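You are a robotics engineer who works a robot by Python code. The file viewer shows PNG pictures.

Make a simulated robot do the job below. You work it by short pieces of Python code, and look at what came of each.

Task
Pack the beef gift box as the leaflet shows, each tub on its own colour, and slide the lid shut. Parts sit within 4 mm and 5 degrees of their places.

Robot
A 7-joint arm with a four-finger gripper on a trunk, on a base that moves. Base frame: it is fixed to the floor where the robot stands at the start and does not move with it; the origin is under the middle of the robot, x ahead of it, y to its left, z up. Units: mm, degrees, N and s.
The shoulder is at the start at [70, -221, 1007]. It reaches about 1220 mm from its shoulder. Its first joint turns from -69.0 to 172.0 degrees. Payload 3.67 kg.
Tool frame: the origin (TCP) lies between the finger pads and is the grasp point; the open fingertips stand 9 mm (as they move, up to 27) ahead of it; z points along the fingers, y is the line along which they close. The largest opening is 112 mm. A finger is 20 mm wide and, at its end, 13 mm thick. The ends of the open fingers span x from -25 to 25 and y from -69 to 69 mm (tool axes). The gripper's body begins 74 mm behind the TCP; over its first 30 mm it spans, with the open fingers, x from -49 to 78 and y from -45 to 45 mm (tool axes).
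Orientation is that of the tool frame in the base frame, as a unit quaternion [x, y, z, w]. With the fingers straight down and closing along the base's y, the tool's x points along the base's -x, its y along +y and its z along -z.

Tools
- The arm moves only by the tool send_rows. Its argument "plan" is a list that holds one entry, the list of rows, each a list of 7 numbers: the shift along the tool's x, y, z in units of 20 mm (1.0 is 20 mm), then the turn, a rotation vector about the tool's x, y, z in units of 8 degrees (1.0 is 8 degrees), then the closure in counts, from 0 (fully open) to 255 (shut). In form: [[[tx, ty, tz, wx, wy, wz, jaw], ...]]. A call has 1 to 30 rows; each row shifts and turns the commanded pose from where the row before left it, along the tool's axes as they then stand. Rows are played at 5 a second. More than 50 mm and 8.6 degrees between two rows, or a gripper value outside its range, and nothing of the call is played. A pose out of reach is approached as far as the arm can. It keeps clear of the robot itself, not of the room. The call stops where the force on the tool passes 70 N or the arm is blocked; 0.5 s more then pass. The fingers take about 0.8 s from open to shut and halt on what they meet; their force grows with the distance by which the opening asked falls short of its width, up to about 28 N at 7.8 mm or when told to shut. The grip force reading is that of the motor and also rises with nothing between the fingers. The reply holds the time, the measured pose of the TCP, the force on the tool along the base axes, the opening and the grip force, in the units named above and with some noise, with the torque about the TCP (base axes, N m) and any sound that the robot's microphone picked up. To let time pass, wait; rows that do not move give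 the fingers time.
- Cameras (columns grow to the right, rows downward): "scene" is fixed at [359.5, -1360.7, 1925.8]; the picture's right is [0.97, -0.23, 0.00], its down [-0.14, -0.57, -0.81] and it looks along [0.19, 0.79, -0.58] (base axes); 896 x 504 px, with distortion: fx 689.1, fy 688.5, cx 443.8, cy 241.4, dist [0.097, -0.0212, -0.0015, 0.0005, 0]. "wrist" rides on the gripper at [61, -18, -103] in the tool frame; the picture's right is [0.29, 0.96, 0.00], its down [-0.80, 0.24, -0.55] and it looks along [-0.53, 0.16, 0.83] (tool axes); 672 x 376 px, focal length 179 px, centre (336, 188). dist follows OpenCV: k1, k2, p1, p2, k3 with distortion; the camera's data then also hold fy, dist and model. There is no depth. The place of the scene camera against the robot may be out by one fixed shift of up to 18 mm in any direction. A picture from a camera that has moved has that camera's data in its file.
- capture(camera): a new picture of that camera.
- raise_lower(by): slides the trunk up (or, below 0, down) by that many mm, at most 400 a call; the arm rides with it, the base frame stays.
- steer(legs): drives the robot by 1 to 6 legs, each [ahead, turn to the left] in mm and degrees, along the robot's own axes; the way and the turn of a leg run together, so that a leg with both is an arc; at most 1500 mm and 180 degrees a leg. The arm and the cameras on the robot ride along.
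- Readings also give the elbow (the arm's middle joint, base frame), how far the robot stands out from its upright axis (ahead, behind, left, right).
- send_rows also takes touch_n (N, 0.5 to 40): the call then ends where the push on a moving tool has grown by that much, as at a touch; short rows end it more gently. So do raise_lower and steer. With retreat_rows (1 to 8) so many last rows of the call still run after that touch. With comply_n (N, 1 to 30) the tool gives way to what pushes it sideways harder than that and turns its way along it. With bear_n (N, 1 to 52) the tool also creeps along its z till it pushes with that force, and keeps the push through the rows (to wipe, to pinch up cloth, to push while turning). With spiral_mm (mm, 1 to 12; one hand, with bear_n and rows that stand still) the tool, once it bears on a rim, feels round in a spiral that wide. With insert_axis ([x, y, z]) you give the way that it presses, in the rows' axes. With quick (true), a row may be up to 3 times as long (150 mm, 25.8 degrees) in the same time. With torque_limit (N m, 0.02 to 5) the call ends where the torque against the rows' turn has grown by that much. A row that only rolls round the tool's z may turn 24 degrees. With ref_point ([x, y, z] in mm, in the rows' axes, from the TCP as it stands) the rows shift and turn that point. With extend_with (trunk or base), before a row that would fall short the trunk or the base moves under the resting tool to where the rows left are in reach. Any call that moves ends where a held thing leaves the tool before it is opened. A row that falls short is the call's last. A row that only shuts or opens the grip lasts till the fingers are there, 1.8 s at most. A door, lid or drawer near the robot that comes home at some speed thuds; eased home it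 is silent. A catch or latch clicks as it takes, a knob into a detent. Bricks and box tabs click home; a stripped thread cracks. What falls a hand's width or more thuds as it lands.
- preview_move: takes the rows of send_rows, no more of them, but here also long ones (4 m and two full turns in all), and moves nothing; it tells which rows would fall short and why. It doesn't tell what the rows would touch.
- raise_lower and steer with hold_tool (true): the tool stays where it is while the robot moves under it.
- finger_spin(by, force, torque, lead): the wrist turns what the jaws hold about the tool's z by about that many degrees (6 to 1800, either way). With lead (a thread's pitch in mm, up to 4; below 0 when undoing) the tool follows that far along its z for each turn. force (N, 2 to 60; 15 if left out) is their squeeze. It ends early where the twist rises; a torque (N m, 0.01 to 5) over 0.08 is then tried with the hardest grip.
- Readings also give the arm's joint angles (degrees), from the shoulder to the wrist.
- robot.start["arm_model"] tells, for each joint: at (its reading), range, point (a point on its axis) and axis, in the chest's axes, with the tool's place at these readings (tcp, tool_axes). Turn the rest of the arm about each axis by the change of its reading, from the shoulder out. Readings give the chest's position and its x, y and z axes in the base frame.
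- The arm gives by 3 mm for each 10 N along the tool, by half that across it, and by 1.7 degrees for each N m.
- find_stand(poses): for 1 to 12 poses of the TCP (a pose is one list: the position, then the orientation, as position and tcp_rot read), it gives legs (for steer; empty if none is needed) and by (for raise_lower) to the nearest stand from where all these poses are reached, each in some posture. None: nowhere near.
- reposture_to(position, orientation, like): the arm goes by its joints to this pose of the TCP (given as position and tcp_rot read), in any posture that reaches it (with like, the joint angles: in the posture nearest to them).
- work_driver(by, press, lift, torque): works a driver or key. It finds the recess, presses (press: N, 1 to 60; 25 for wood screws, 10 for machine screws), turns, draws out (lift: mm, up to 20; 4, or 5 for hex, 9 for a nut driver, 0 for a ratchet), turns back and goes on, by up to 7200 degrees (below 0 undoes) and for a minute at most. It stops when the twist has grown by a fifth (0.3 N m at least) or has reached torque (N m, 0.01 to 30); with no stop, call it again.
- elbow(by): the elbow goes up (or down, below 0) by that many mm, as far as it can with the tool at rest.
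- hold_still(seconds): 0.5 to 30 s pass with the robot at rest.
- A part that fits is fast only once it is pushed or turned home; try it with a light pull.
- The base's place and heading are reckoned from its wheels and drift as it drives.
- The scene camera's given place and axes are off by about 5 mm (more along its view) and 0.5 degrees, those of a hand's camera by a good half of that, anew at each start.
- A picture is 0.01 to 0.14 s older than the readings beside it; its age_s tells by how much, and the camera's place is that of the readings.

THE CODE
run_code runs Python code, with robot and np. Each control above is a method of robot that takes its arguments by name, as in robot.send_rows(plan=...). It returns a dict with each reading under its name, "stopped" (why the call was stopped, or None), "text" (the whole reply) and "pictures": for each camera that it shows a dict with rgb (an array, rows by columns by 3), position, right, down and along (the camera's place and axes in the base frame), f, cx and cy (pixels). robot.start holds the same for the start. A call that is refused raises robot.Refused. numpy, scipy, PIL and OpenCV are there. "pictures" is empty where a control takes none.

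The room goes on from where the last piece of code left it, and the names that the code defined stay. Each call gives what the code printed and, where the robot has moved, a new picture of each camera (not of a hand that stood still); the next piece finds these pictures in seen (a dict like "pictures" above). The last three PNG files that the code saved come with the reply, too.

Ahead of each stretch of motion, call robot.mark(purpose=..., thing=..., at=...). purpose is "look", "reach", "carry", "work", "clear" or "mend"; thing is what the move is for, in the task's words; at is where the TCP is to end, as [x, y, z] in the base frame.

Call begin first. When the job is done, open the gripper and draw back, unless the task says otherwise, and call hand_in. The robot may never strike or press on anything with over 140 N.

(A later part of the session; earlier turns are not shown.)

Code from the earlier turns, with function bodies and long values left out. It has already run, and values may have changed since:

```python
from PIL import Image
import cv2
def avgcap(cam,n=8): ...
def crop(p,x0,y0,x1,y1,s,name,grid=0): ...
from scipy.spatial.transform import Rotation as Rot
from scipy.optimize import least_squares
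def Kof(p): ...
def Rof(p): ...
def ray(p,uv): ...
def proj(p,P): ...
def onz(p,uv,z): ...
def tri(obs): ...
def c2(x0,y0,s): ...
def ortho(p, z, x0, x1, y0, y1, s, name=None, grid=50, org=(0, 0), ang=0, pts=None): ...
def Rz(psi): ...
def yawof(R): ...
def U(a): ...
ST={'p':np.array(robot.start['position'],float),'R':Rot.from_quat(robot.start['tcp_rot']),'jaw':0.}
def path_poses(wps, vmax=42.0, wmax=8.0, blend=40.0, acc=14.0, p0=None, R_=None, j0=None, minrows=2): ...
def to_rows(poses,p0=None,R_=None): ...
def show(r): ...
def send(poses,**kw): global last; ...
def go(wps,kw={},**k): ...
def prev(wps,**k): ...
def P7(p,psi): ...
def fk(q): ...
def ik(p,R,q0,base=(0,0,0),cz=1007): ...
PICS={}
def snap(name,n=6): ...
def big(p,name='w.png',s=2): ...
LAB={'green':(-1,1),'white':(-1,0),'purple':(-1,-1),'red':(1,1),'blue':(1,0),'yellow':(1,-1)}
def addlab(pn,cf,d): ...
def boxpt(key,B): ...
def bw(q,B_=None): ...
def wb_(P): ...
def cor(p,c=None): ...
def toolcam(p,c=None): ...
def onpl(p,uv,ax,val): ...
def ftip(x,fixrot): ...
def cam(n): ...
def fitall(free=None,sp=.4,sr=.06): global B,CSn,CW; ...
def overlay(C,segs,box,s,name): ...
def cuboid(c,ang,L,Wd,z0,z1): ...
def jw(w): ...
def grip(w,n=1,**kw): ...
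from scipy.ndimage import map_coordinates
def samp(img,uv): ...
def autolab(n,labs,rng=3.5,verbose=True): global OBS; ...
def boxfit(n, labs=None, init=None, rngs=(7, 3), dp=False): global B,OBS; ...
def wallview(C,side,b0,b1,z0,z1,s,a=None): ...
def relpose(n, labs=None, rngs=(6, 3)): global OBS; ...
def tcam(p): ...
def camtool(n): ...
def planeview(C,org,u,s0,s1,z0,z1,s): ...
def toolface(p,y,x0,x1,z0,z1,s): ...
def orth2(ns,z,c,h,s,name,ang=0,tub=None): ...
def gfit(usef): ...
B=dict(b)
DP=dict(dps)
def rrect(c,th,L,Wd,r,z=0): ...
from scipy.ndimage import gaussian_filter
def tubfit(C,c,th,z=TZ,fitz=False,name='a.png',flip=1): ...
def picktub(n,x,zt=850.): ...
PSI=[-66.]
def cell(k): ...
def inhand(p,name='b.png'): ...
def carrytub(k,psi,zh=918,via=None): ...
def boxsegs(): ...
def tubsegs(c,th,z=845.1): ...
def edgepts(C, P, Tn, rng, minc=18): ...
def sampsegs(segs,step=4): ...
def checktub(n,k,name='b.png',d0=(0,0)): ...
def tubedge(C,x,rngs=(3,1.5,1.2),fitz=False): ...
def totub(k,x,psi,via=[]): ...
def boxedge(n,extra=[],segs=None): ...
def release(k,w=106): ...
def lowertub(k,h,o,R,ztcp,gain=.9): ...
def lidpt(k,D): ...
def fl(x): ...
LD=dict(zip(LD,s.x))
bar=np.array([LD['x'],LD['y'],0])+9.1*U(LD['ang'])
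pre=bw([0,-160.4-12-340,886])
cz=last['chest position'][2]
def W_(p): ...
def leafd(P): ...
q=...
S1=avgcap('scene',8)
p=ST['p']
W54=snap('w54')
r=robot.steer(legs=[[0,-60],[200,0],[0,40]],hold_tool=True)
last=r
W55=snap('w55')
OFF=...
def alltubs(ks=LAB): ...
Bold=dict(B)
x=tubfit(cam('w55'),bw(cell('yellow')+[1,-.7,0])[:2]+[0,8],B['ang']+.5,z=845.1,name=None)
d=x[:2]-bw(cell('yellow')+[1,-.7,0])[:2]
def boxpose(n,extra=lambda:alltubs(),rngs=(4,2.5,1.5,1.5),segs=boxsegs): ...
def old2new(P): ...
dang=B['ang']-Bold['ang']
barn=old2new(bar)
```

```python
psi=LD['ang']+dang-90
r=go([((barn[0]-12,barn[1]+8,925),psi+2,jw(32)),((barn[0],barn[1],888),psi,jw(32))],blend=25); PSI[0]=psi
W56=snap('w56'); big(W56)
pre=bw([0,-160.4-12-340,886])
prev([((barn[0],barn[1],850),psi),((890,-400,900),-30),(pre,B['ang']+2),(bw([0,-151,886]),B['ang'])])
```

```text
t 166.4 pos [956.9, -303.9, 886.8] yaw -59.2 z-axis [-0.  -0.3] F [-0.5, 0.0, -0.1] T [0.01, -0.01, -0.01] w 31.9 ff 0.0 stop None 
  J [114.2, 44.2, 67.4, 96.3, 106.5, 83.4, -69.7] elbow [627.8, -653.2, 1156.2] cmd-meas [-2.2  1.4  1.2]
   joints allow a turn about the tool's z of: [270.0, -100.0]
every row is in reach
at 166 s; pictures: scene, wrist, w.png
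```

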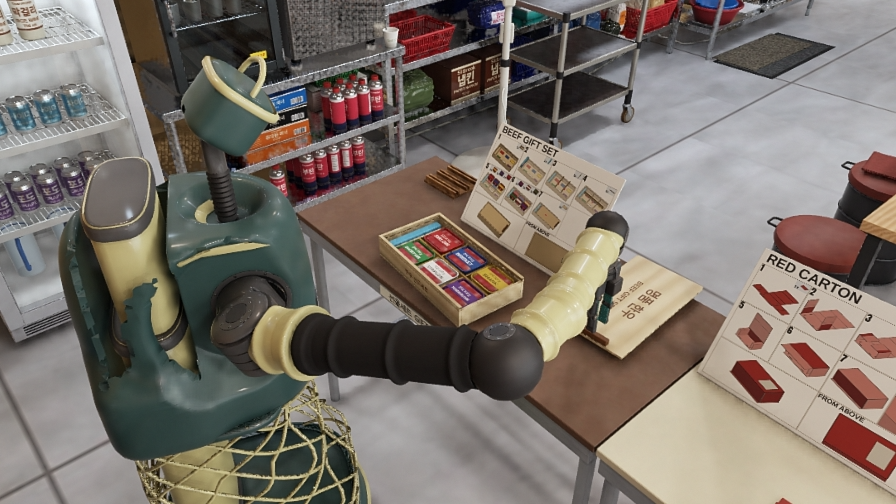

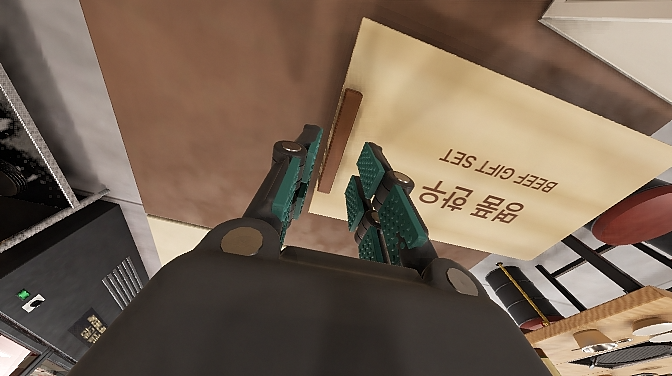

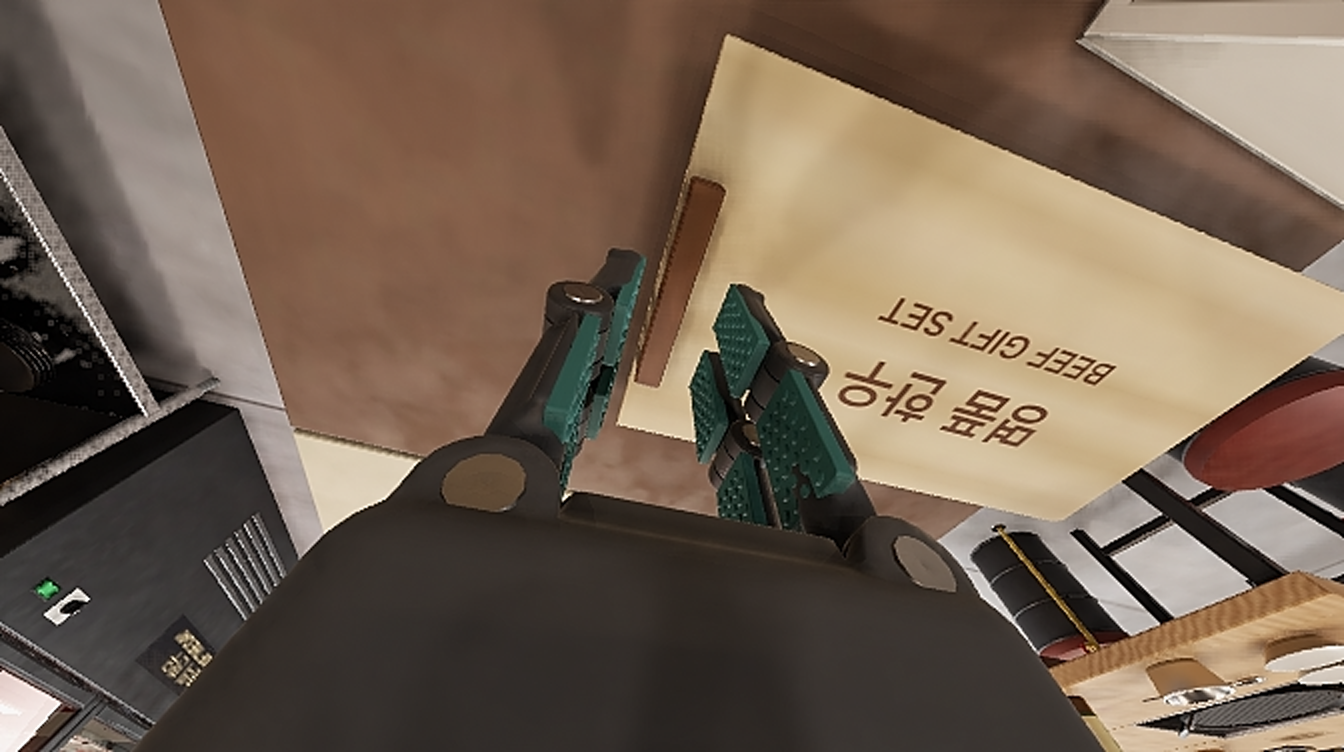

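```python
# lid model in its own frame: x across (as tool x), y along from the near edge, z down from its top
LW,LL=188.,349.5
def lidsegs(W=None,L=None):
    W=W or LW; L=L or LL; a=np.array
    return [(a([W/2,3,0]),a([W/2,L-3,0])),(a([-W/2,3,0]),a([-W/2,L-3,0])),(a([-W/2+3,L,0]),a([W/2-3,L,0])),(a([55,0,0]),a([W/2-3,0,0])),(a([-W/2+3,0,0]),a([-60,0,0]))]
def lidxf(x,P): return Rot.from_rotvec(np.radians(x[3:6])).apply(P)+x[:3]
def lidfit(p,x,rngs=(5,3,1.5,1.5),free=(0,1,2,3,4,5),dims=False,mask=None):
    T=tcam(p); x=np.r_[x[:6],LW,LL].astype(float); fr=list(free)+([6,7] if dims else [])
    P0,Tn=sampsegs(lidsegs(),2.5); sc=lambda x:P0*[x[6]/LW,x[7]/LL,1]
    for rng in rngs:
        q,nn,ok=edgepts(T,lidxf(x,sc(x)),Rot.from_rotvec(np.radians(x[3:6])).apply(Tn),rng,minc=25)
        if mask is not None: ok&=mask(P0)
        def f(y):
            z=x.copy(); z[fr]=y; return ((proj(T,lidxf(z,sc(z)[ok]))-q[ok])*nn[ok]).sum(1)
        s=least_squares(f,x[fr],loss='cauchy',f_scale=.25); x[fr]=s.x
    print('lid',np.round(x,2).tolist(),'n',ok.sum(),'med %.2f'%np.median(np.abs(s.fun))); return x
o,R=camtool('w56'); zl=o[2]-821.4; print(o,zl)
x56=lidfit(W56,[0,-11,zl,0,0,0],free=(0,1,3,4,5),dims=True)
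T=tcam(W56)
sg=[(lidxf(x56,a*[x56[6]/LW,x56[7]/LL,1]),lidxf(x56,b*[x56[6]/LW,x56[7]/LL,1])) for a,b in lidsegs()]+[(lidxf(x56,a),lidxf(x56,b)) for a,b in cuboid((0,9.1),0,97.4,12.8,-14.5,0)]
overlay(T,sg,(300,10,400,220),6,'a.png'); overlay(T,sg,(480,110,672,270),6,'b.png'); crop(W56,500,235,560,275,16,'c.png',10);
```

```text
[ 956.9 -303.4  886.4] 65.00334923342086
lid [2.59, -8.46, 65.0, -0.11, 0.1, -0.33, 186.72, 350.94] n 307 med 0.05
at 166 s; pictures: a.png, b.png, c.png
```

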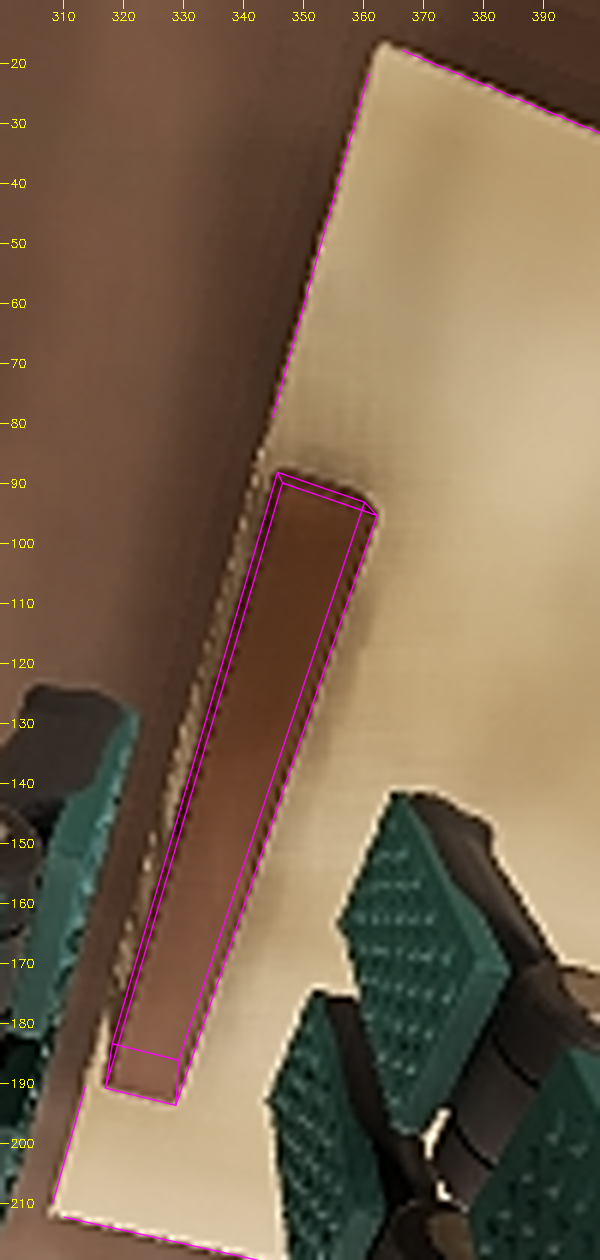

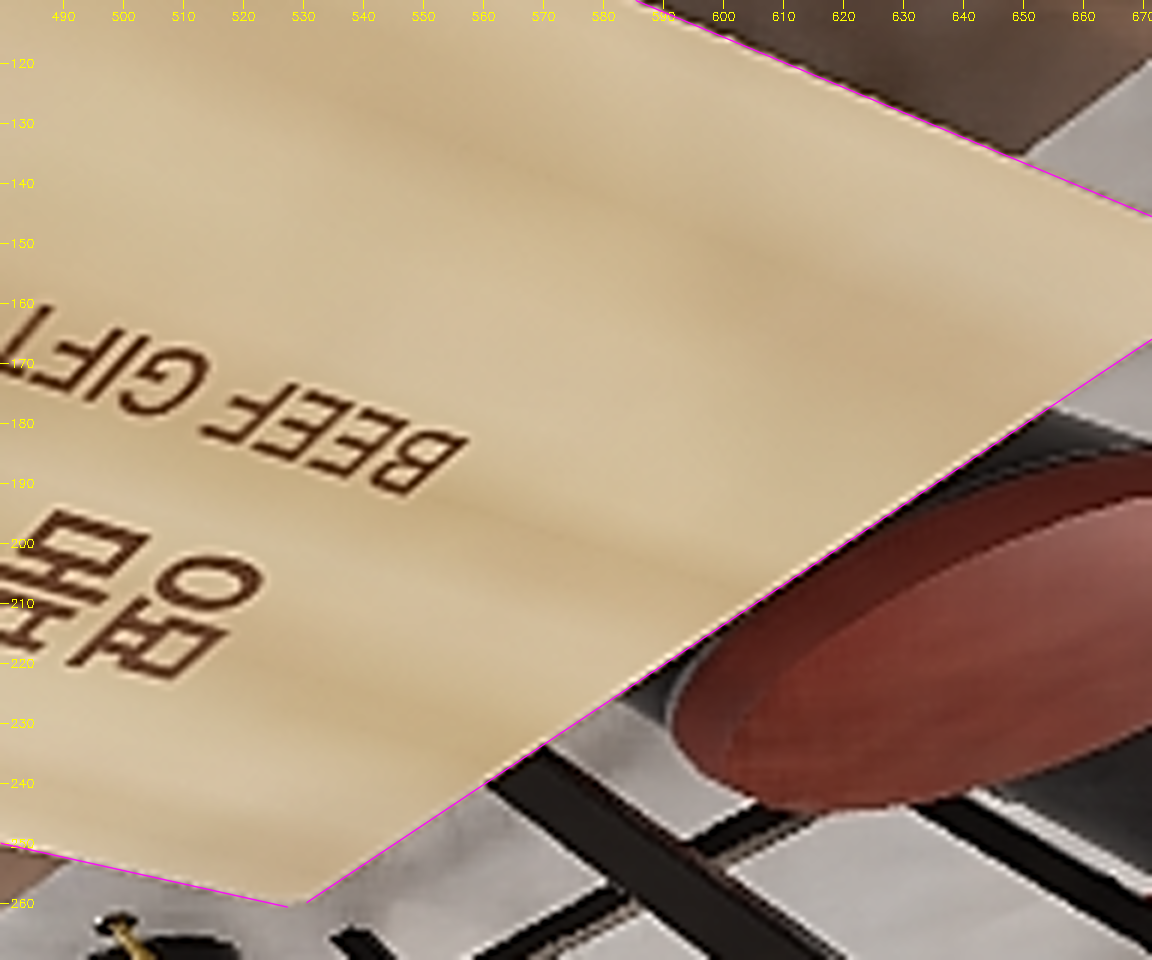

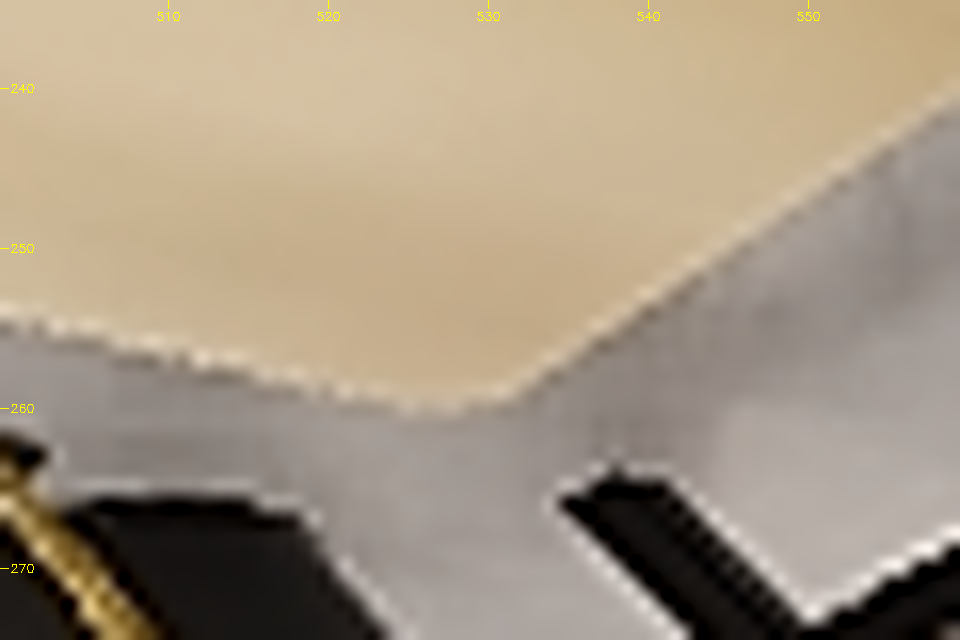

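```python
LW,LL=186.9,351.2
t=ST['p']+R.apply([2.6,0.6,0]); t[2]=ST['p'][2]-35.6; psi=PSI[0]+.3; PSI[0]=psi
r=go([((t[0],t[1],t[2]+18),psi,jw(30)),(t,psi,jw(26))],blend=8,vmax=12,acc=6)
W57=snap('w57'); x57=lidfit(W57,[0,-9,29.5,0,0,0])
```

```text
t 167.8 pos [954.2, -301.6, 851.6] yaw -59.1 z-axis [-0.1  0.1] F [0.0, -0.1, 0.2] T [-0.02, 0.02, -0.02] w 25.9 ff 0.2 stop None 
  J [112.3, 44.2, 66.3, 97.2, 104.9, 80.7, -69.0] elbow [633.4, -653.0, 1143.4] cmd-meas [-0.4  1.6  0.8]
   joints allow a turn about the tool's z of: [270.0, -100.0]
lid [-0.44, -8.65, 29.68, -0.12, 0.09, -0.28, 186.9, 351.2] n 251 med 0.07
at 168 s; pictures: scene, wrist
```

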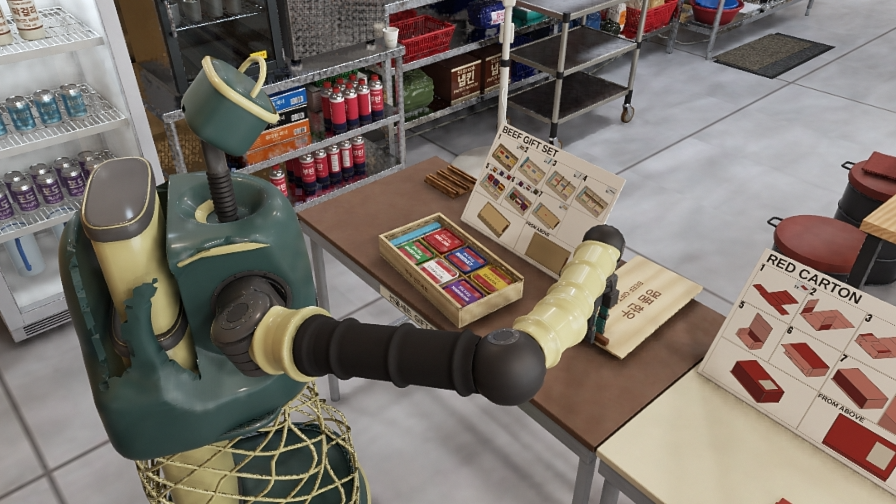

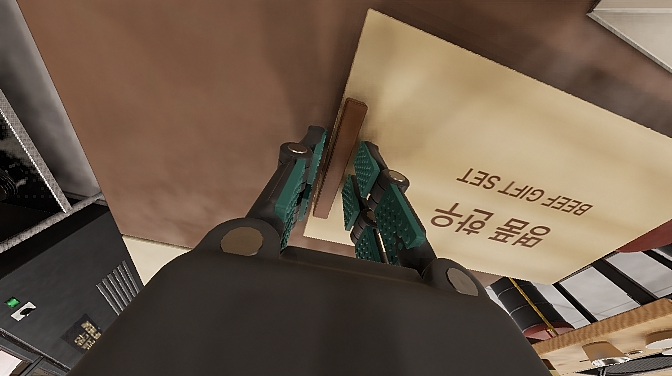

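```python
p=ST['p']-[0,0,1.3]
r=send([(p,ST['R'],jw(19)),(p,ST['R'],255)])
W58=snap('w58'); x58=lidfit(W58,x57)
robot.mark(purpose='carry',thing='lid',at=bw([0,-505,886]).tolist())
r=go([(p+[0,0,30],None)],vmax=8,acc=3)
W59=snap('w59'); big(W59); x59=lidfit(W59,x58,rngs=(9,6,3,1.5,1.5))
```

```text
t 168.5 pos [955.6, -299.4, 850.8] yaw -59.1 z-axis [-0.1  0.1] F [-0.3, -0.2, 1.8] T [-0.03, -0.01, 0.02] w 14.1 ff 27.5 stop None 
  J [112.3, 44.1, 66.3, 97.1, 104.9, 80.6, -69.0] elbow [633.4, -653.0, 1143.4] cmd-meas [-1.8 -0.6  0.3]
   joints allow a turn about the tool's z of: [270.0, -100.0]
lid [-0.4, -9.19, 29.22, -0.16, 0.01, -0.15, 186.9, 351.2] n 249 med 0.10
t 170.2 pos [953.9, -301.0, 880.7] yaw -59.1 z-axis [-0.2  0.1] F [-1.1, 0.0, -2.0] T [-0.14, 0.22, 0.01] w 14.1 ff 28.2 stop None 
  J [114.1, 44.1, 66.9, 96.7, 106.5, 82.6, -69.5] elbow [630.8, -651.1, 1154.2] cmd-meas [-0.1  1.   0.4]
   joints allow a turn about the tool's z of: [270.0, -100.0]
lid [-0.37, -9.34, 29.3, 1.19, -0.1, -0.08, 186.9, 351.2] n 258 med 0.09
at 170 s; pictures: scene, wrist, w.png
```

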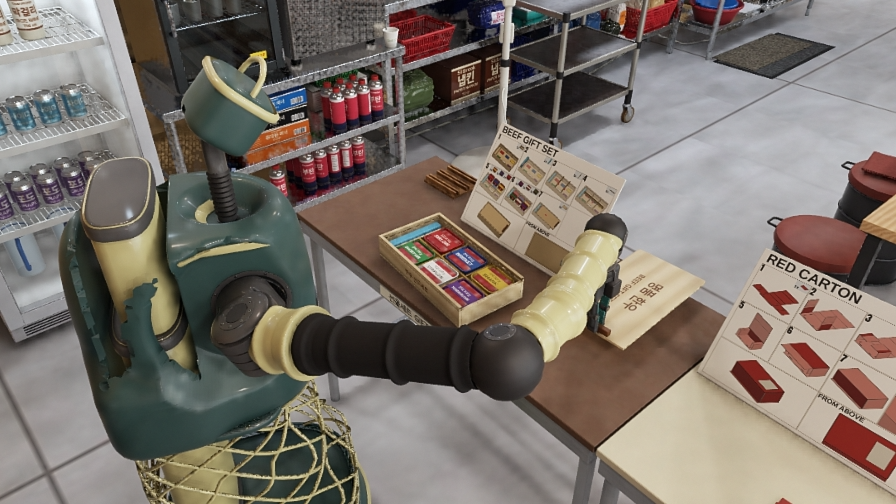

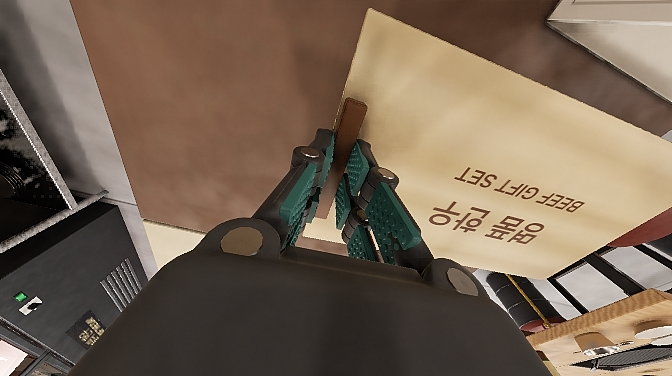

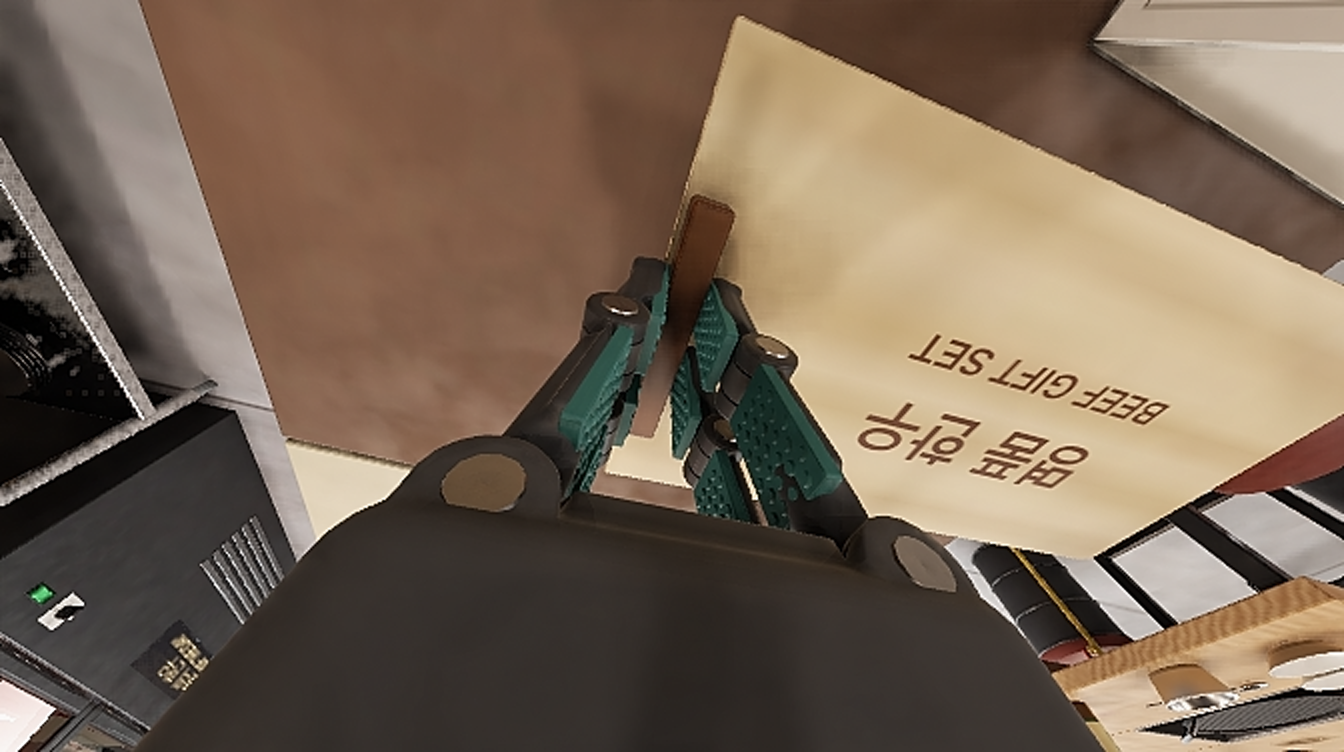

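```python
def o2(p): return old2new([p[0],p[1],0])[:2]
def dens(poly,step=6):
    out=[]
    for a,b in zip(poly[:-1],poly[1:]): a,b=np.array(a),np.array(b); out+=list(np.linspace(a,b,int(np.linalg.norm(b-a)/step)+2))
    return np.array(out)
OBST={'beef':dens([o2((799.5,238)),o2((995,-137)),o2((1164,-49))]),'red':dens([o2((1318,-800)),o2((1148,-461)),o2((1320,-378))]),
'box':dens([bw([-98.7,100,0])[:2],bw([-98.7,-160.4,0])[:2],bw([98.7,-160.4,0])[:2],bw([98.7,100,0])[:2]])}
def clear(p,psi):
    out={}
    for k,Q in OBST.items():
        d=Q-p[:2]; u=d@U(psi+90)[:2]; v=d@U(psi)[:2]
        out[k]=np.hypot(np.maximum(np.maximum(u-342,-9.3-u),0),np.maximum(np.abs(v)-93.5,0)).min()
    return out
p0=ST['p'].copy(); ps0=PSI[0]; pe=bw([0,-160.4-366,886]); pse=B['ang']
best=[]
for mx in np.arange(830,960,15):
  for my in np.arange(-520,-320,20):
    for f in(.15,.25,.35,.45,.55):
        w=[((mx,my,890),ps0+(pse-ps0)*f),(pe,pse)]
        P=path_poses(w,blend=400,vmax=20,wmax=3.8); c=[clear(p,yawof(R)) for p,R,_ in P]
        m={k:min(x[k] for x in c) for k in OBST}; L=sum(np.linalg.norm(a[0]-b[0]) for a,b in zip(P[:-1],P[1:]))
        best.append((min(m['beef'],m['red'],35)+min(m['box'],12)-L*.02,mx,my,f,{k:round(v) for k,v in m.items()},round(L),len(P)))
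best.sort(key=lambda b:-b[0])
for b in best[:6]: print(b)
print(clear(p0,ps0))
```

```text
(np.float64(39.809932478975014), np.int64(935), np.int64(-520), 0.15, {'beef': 32, 'red': 38, 'box': 18}, 225, 28)
(np.float64(39.55906287078925), np.int64(920), np.int64(-520), 0.15, {'beef': 32, 'red': 45, 'box': 17}, 219, 28)
(np.float64(39.20627281204925), np.int64(905), np.int64(-520), 0.15, {'beef': 32, 'red': 53, 'box': 16}, 218, 28)
(np.float64(38.564280827659275), np.int64(890), np.int64(-520), 0.15, {'beef': 31, 'red': 60, 'box': 15}, 225, 29)
(np.float64(37.988582949019445), np.int64(875), np.int64(-520), 0.15, {'beef': 31, 'red': 66, 'box': 14}, 235, 29)
(np.float64(37.92051247896458), np.int64(950), np.int64(-520), 0.25, {'beef': 31, 'red': 46, 'box': 19}, 234, 27)
{'beef': np.float64(27.463255718466726), 'red': np.float64(132.8495572822353), 'box': np.float64(109.53295698975037)}
at 170 s; pictures: none, as the robot has not moved
```

```python
def Rl(psi,pitch,roll=0): return Rz(psi)*Rot.from_euler('xy',[-pitch,roll],degrees=True)
zoff=ST['p'][2]-(camtool('w59')[0][2]+W59['tcp'][2])/2; print(zoff)
pe=bw([0,-160.4-366,887+zoff]); PIT=1.5; PSI[0]=pse
w=[((920,-520,892),Rl(ps0+(pse-ps0)*.2,PIT)),(pe,Rl(pse,PIT))]
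P=path_poses(w,blend=400,vmax=20,wmax=3.8,acc=5); print(len(P))
if len(P)>30: P=path_poses(w,blend=400,vmax=22,wmax=4.2,acc=6); print(len(P))
c=[clear(p,yawof(R)) for p,R,_ in P]; print({k:round(min(x[k] for x in c)) for k in OBST})
r=send(P)
W60=snap('w60'); big(W60); x60=lidfit(W60,x59,rngs=(5,3,1.5,1.5)); crop(W60,480,150,672,320,7,'a.png',10);
```

```text
0.8143059769312231
31
28
{'beef': 29, 'red': 54, 'box': 17}
t 176.1 pos [907.3, -498.3, 887.3] yaw 22.5 z-axis [-0.6  1.6] F [0.5, -0.1, -1.6] T [-0.19, -0.04, -0.01] w 14.1 ff 27.9 stop None 
  J [115.4, 63.7, 68.6, 100.6, 102.7, 89.1, -164.4] elbow [510.4, -770.5, 1103.9] cmd-meas [0.1 2.  0.5]
   joints allow a turn about the tool's z of: [340.0, 0.0]
lid [-2.82, -10.33, 25.13, 1.58, 3.63, -0.06, 186.9, 351.2] n 242 med 0.11
at 176 s; pictures: scene, wrist, w.png, a.png
```

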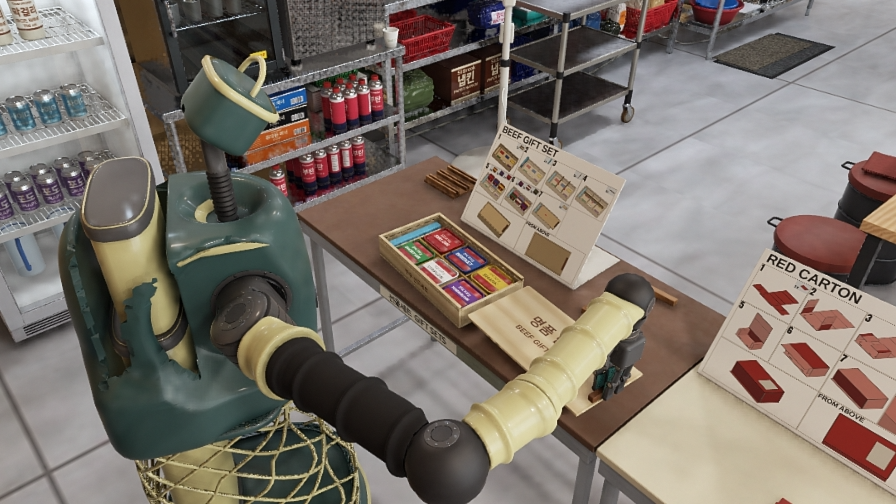

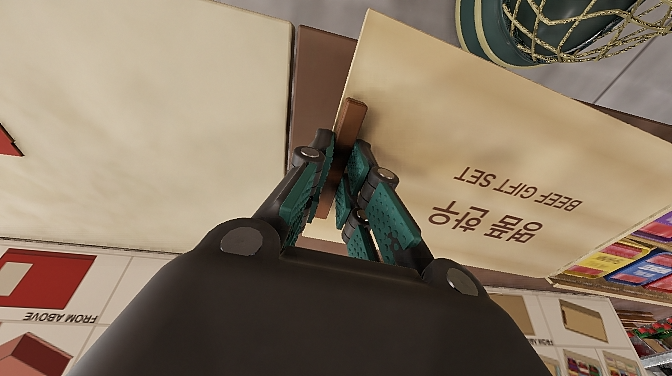

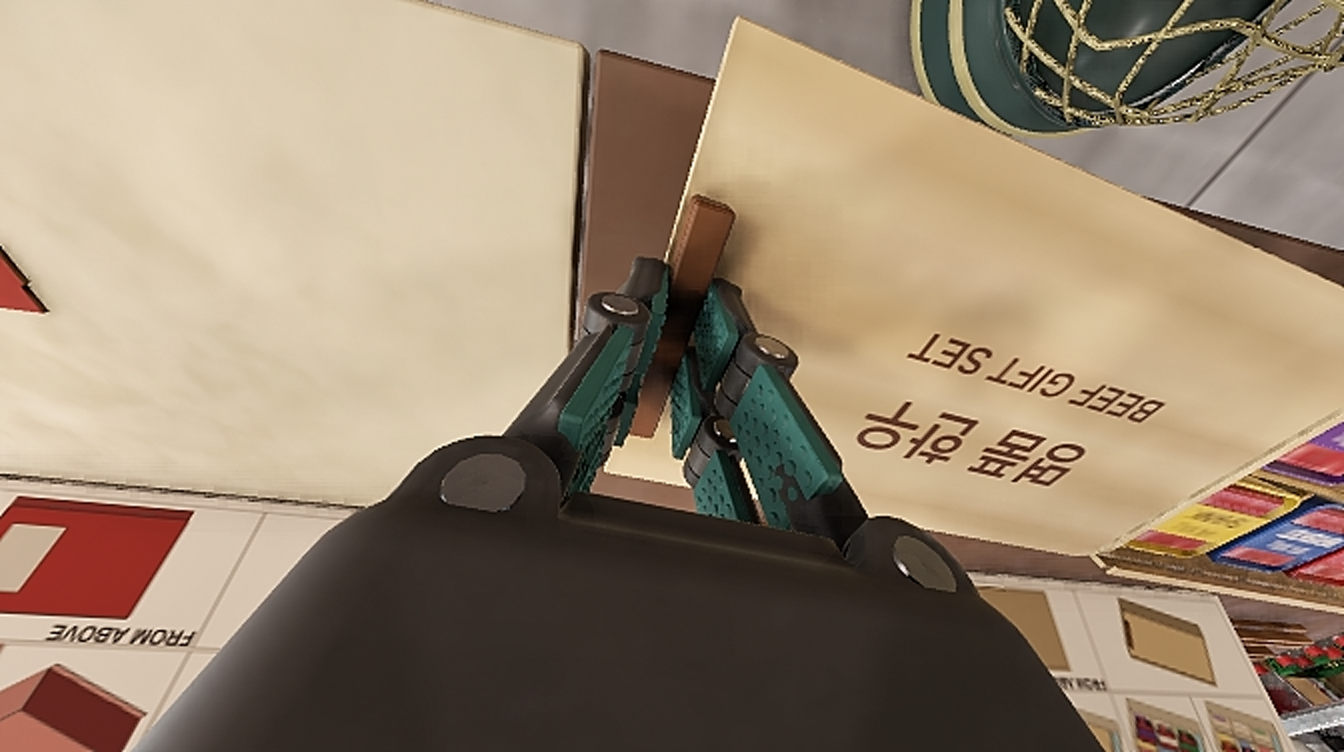

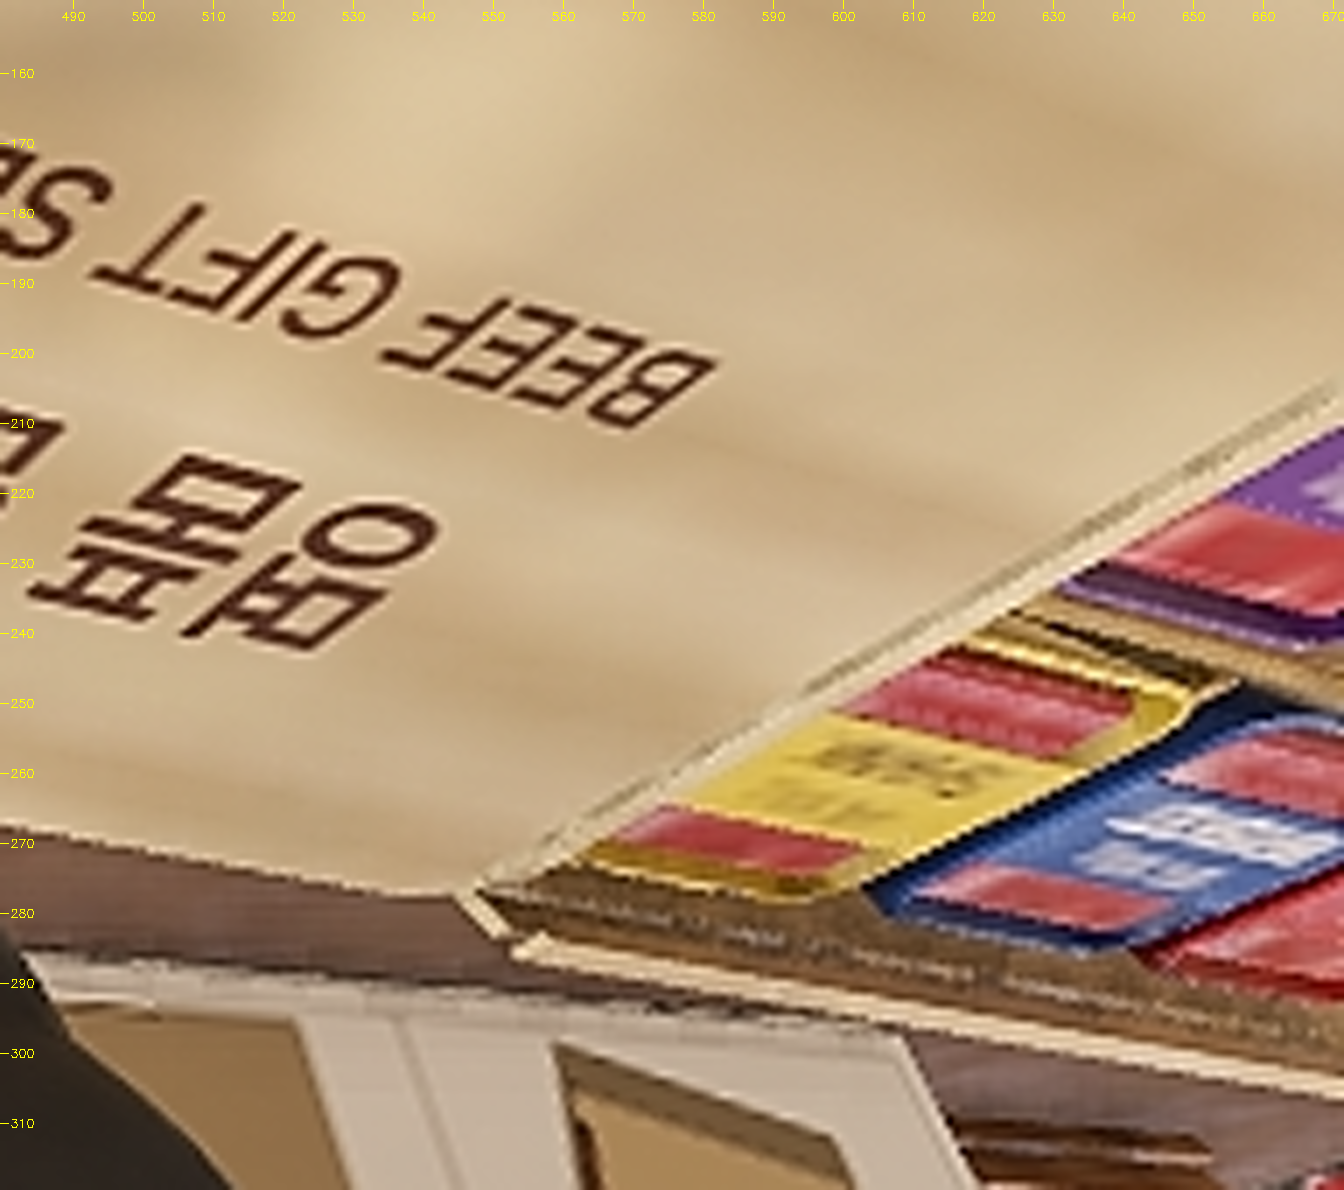

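```python
gx,gy=np.meshgrid(np.arange(-50,45,1.),np.arange(110,275,1.)); GP=np.c_[gx.ravel(),gy.ravel(),np.zeros(gx.size)]
def lidtex(p,x):
    g=cv2.GaussianBlur(p['rgb'][...,1].astype(np.float32),(0,0),.7); uv=proj(tcam(p),lidxf(x,GP))
    v=map_coordinates(g,[uv[:,1],uv[:,0]],order=1,mode='nearest').reshape(gx.shape); return (v/gaussian_filter(v,10)).ravel(),uv
TEX,uv_=lidtex(W59,x59); TM=uv_[:,0]>432
def lidtrack(p,x0):
    T=tcam(p); P0,Tn=sampsegs(lidsegs(),2.5); m=(P0[:,1]<LL-25); P0=P0[m]; Tn=Tn[m]; x=np.array(x0[:6],float)
    c=[(np.sum((lidtex(p,x+[0,0,0,d,0,0])[0]-TEX)[TM]**2),d) for d in np.arange(-1.5,1.51,.1)]; x[3]+=min(c)[1]
    for rng in(2.5,1.5):
        q,nn,ok=edgepts(T,lidxf(x,P0),Tn,rng,minc=25)
        f=lambda z:np.r_[((proj(T,lidxf(z,P0[ok]))-q[ok])*nn[ok]).sum(1),(lidtex(p,z)[0]-TEX)[TM]*2,(z[:3]-x59[:3])*2]
        s=least_squares(f,x,loss='cauchy',f_scale=.25,diff_step=None,x_scale=1.,jac='2-point'); x=s.x
    print('lid in hand',np.round(x,2).tolist()); return x
x60=lidtrack(W60,x59)
def lidworld(n,x):
    o,R=camtool(n); C=np.array([[LW/2,LL,5.5],[-LW/2,LL,5.5],[LW/2,0,5.5],[-LW/2,0,5.5]]); Q=wb_(o+R.apply(lidxf(x,C)))
    print('underside corners in box frame: far W',Q[0],'far E',Q[1],'near W',Q[2],'near E',Q[3]); return Q
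DP['w60']=np.zeros(6); Q=lidworld('w60',x60); print(wb_(camtool('w60')[0]),wb_(W60['tcp']))
def mouthsegs():
    s=[]; L=lambda a,b:s.append((bw(a),bw(b)))
    for sg in(1,-1):
        L((sg*94.6,-160.4,851.2),(sg*94.6,-160.4,862)); L((sg*94.6,-160.4,851.2),(sg*90.2,-160.4,851.2)); L((sg*98.7,-160.4,800),(sg*98.7,-160.4,863.4)); L((sg*94.6,-160.4,862),(sg*90.2,-160.4,862))
    return s
def lidws(n,x):
    o,R=camtool(n); return [(o+R.apply(lidxf(x,a)),o+R.apply(lidxf(x,b))) for a,b in lidsegs()]
overlay(cam('w60'),boxsegs()+alltubs()+mouthsegs()+lidws('w60',x60),(520,200,672,315),9,'a.png')
S2=avgcap('scene',10); PICS['s2']=S2; crop(S2,440,265,545,345,13,'b.png',10);
```

```text
lid in hand [-0.38, -9.39, 29.31, 1.59, -0.11, -0.06]
underside corners in box frame: far W [ -96.3 -186.6  853.5] far E [  90.6 -186.1  853.6] near W [ -95.3 -537.8  852. ] near E [  91.6 -537.3  852.2]
[  -2.3 -529.1  887.2] [  -0.9 -528.2  887.3]
at 176 s; pictures: a.png, b.png
```

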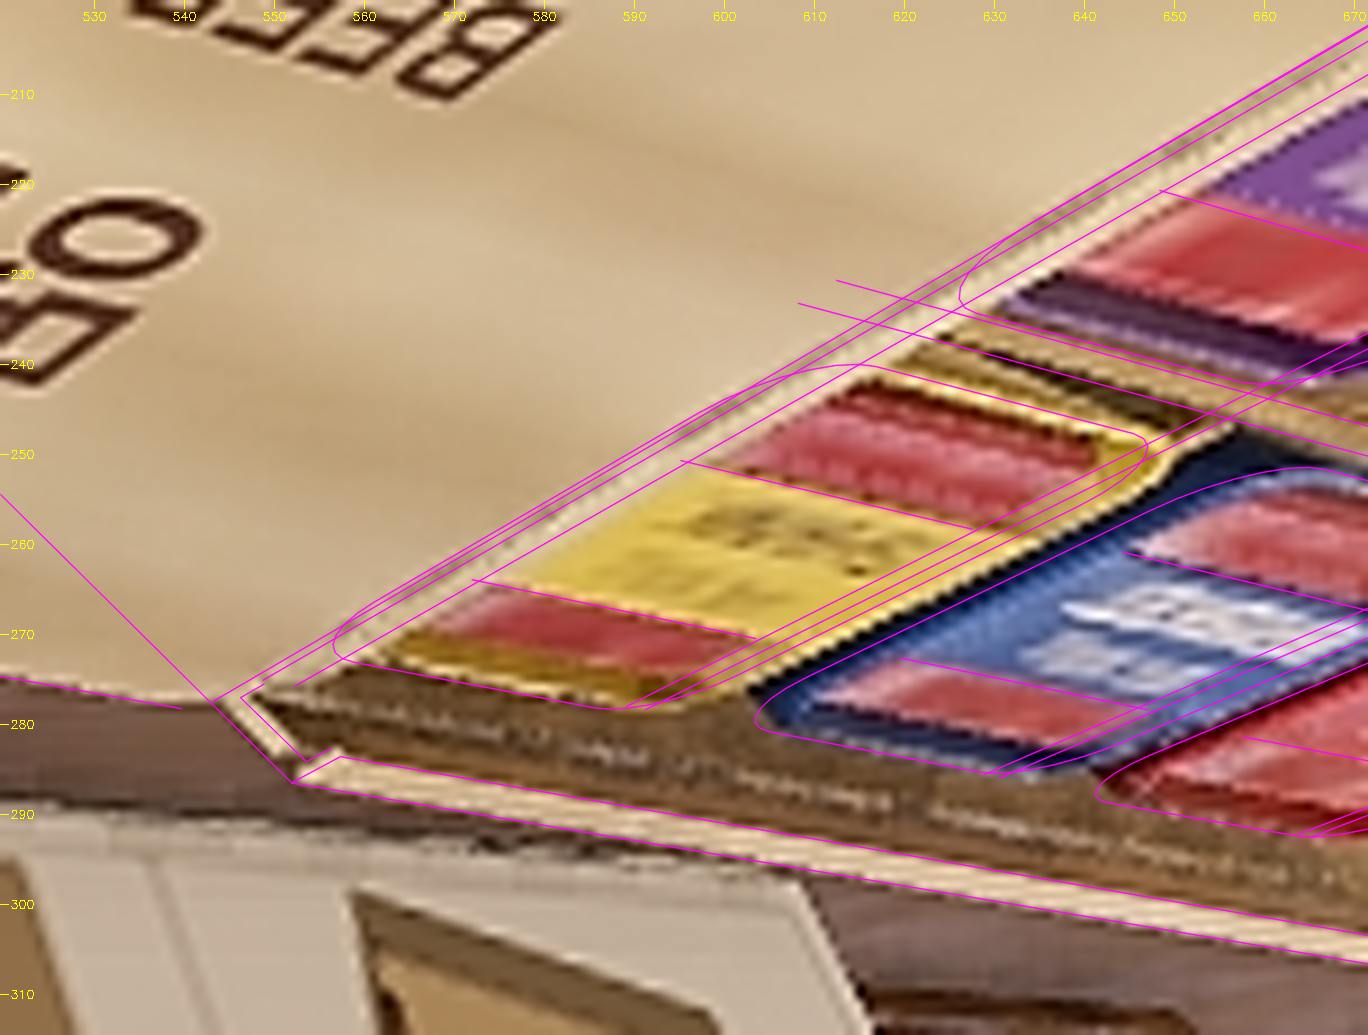

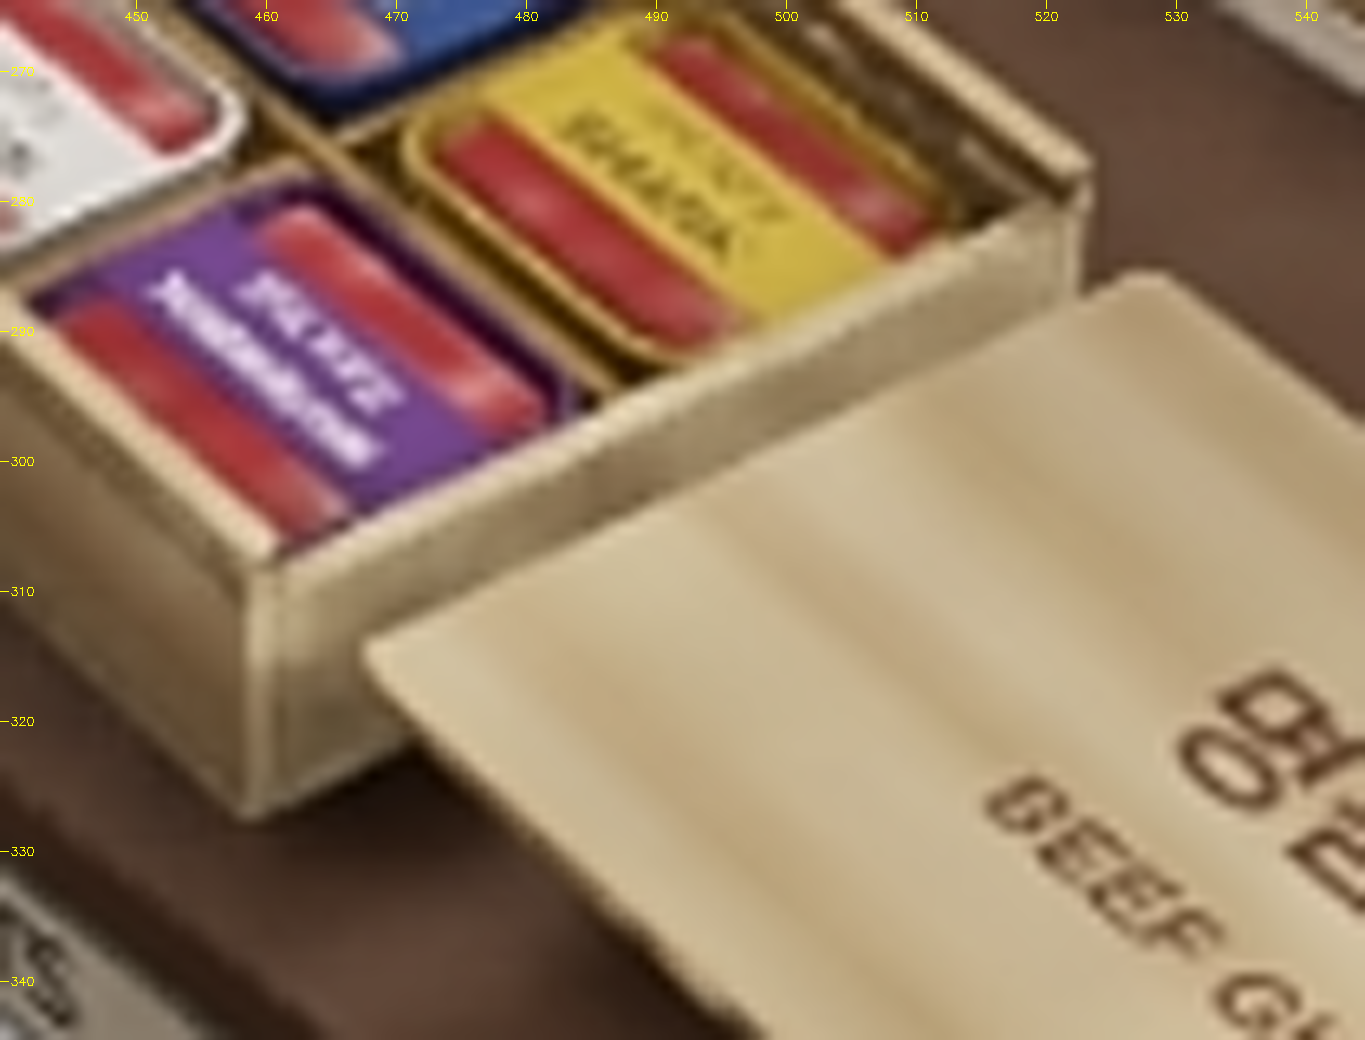

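```python
W61=snap('w61',10)
Image.fromarray(cv2.resize(W61['rgb'],None,fx=2,fy=2,interpolation=cv2.INTER_CUBIC)).save('a.png')
S3=avgcap('scene',12)
crop(S3,420,220,620,400,6,'b.png',10)
x61=lidtrack(W61,x60)
```

```text
lid in hand [-0.39, -9.38, 29.32, 1.59, -0.11, -0.06]
at 176 s; pictures: a.png, b.png
```

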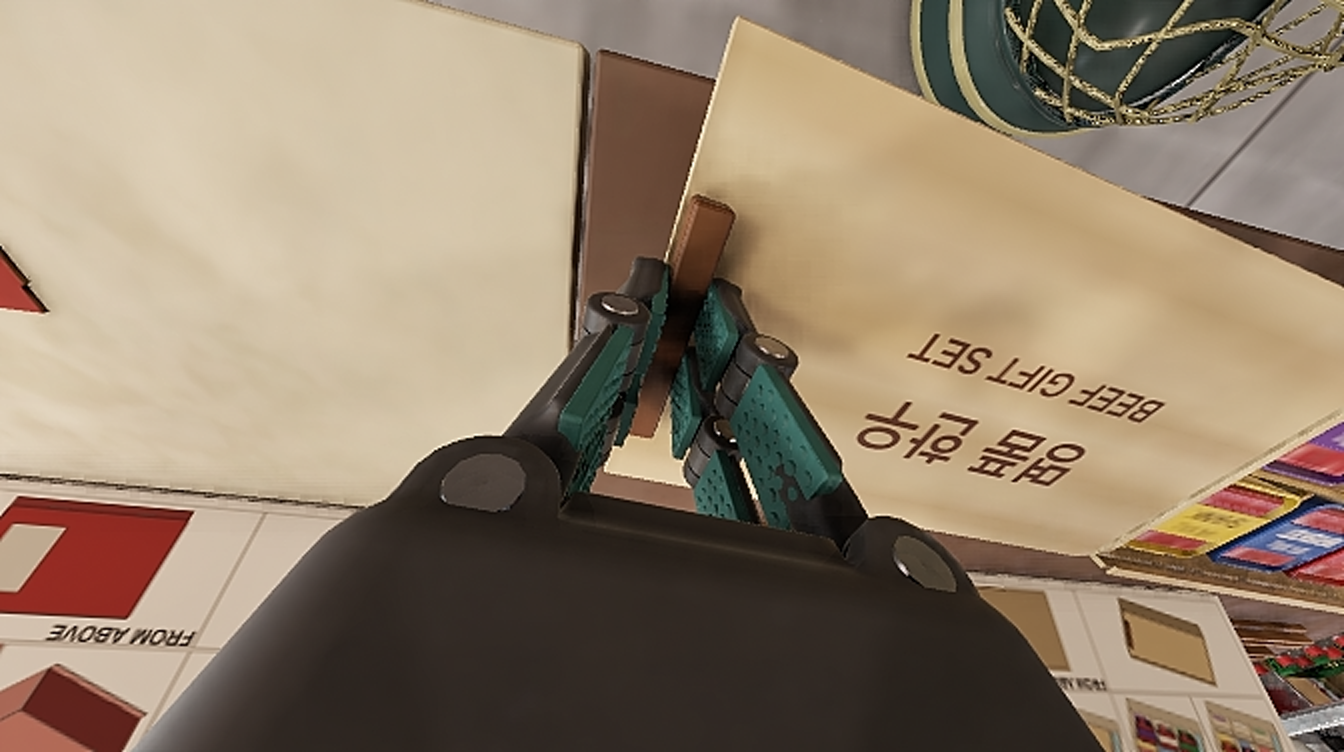

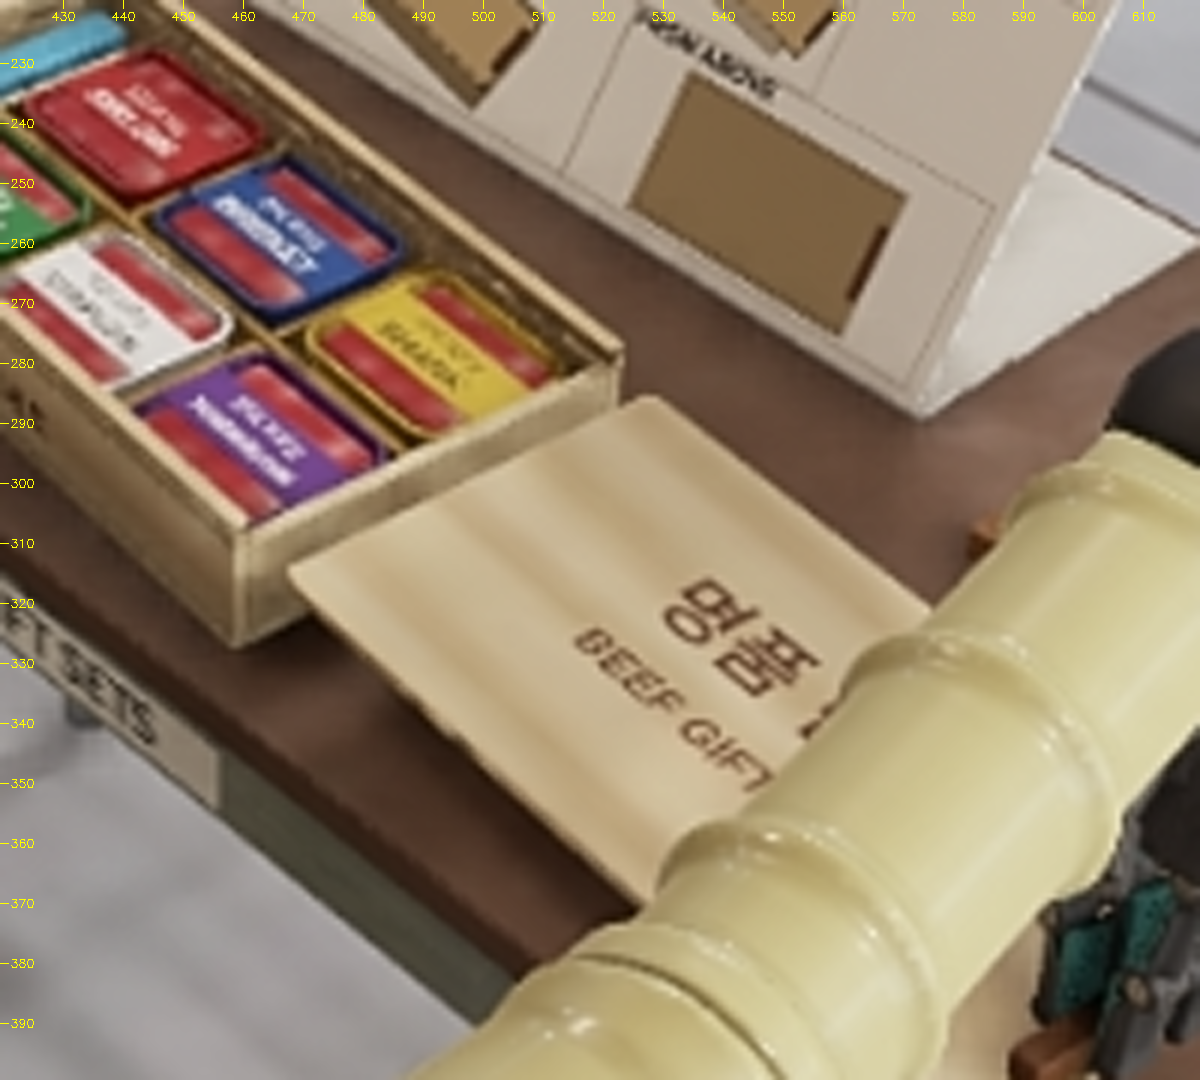

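```python
CS=dict(cam('s2')); CS['rgb']=S3['rgb']
def bwo(P):
    P=np.array(P,float); a=np.radians(Bold['ang']); M=np.array([[np.cos(a),-np.sin(a),0],[np.sin(a),np.cos(a),0],[0,0,1]])
    return P@M.T+[Bold['x'],Bold['y'],0]
print(bwo([10,20,30]), old2new(bwo([10,20,30])), bw([10,20,30]))
o,R=boxedge('w61')
Q=lidworld('w61',x61)
segs=[(bwo(wb_(a)),bwo(wb_(b))) for a,b in lidws('w61',x61)+boxsegs()+mouthsegs()]
overlay(CS,segs,(440,260,560,370),10,'b.png')
overlay(cam('w61'),lidws('w61',x61)+boxsegs()+mouthsegs(),(520,190,672,320),8,'a.png')
```

```text
[710.9   2.5  30. ] [707.7  12.4  30. ] [707.7  12.4  30. ]
w61 inliers 236 tool in box [2.3, -529.57, 883.94] yaw rel 0.59 | meas [-0.9, -528.2, 887.3] cmd [-0.0, -526.4, 887.8]
underside corners in box frame: far W [ -94.7 -187.7  852.5] far E [  92.2 -185.5  852.4] near W [ -90.7 -538.8  848.8] near E [  96.1 -536.7  848.8]
at 176 s; pictures: b.png, a.png
```

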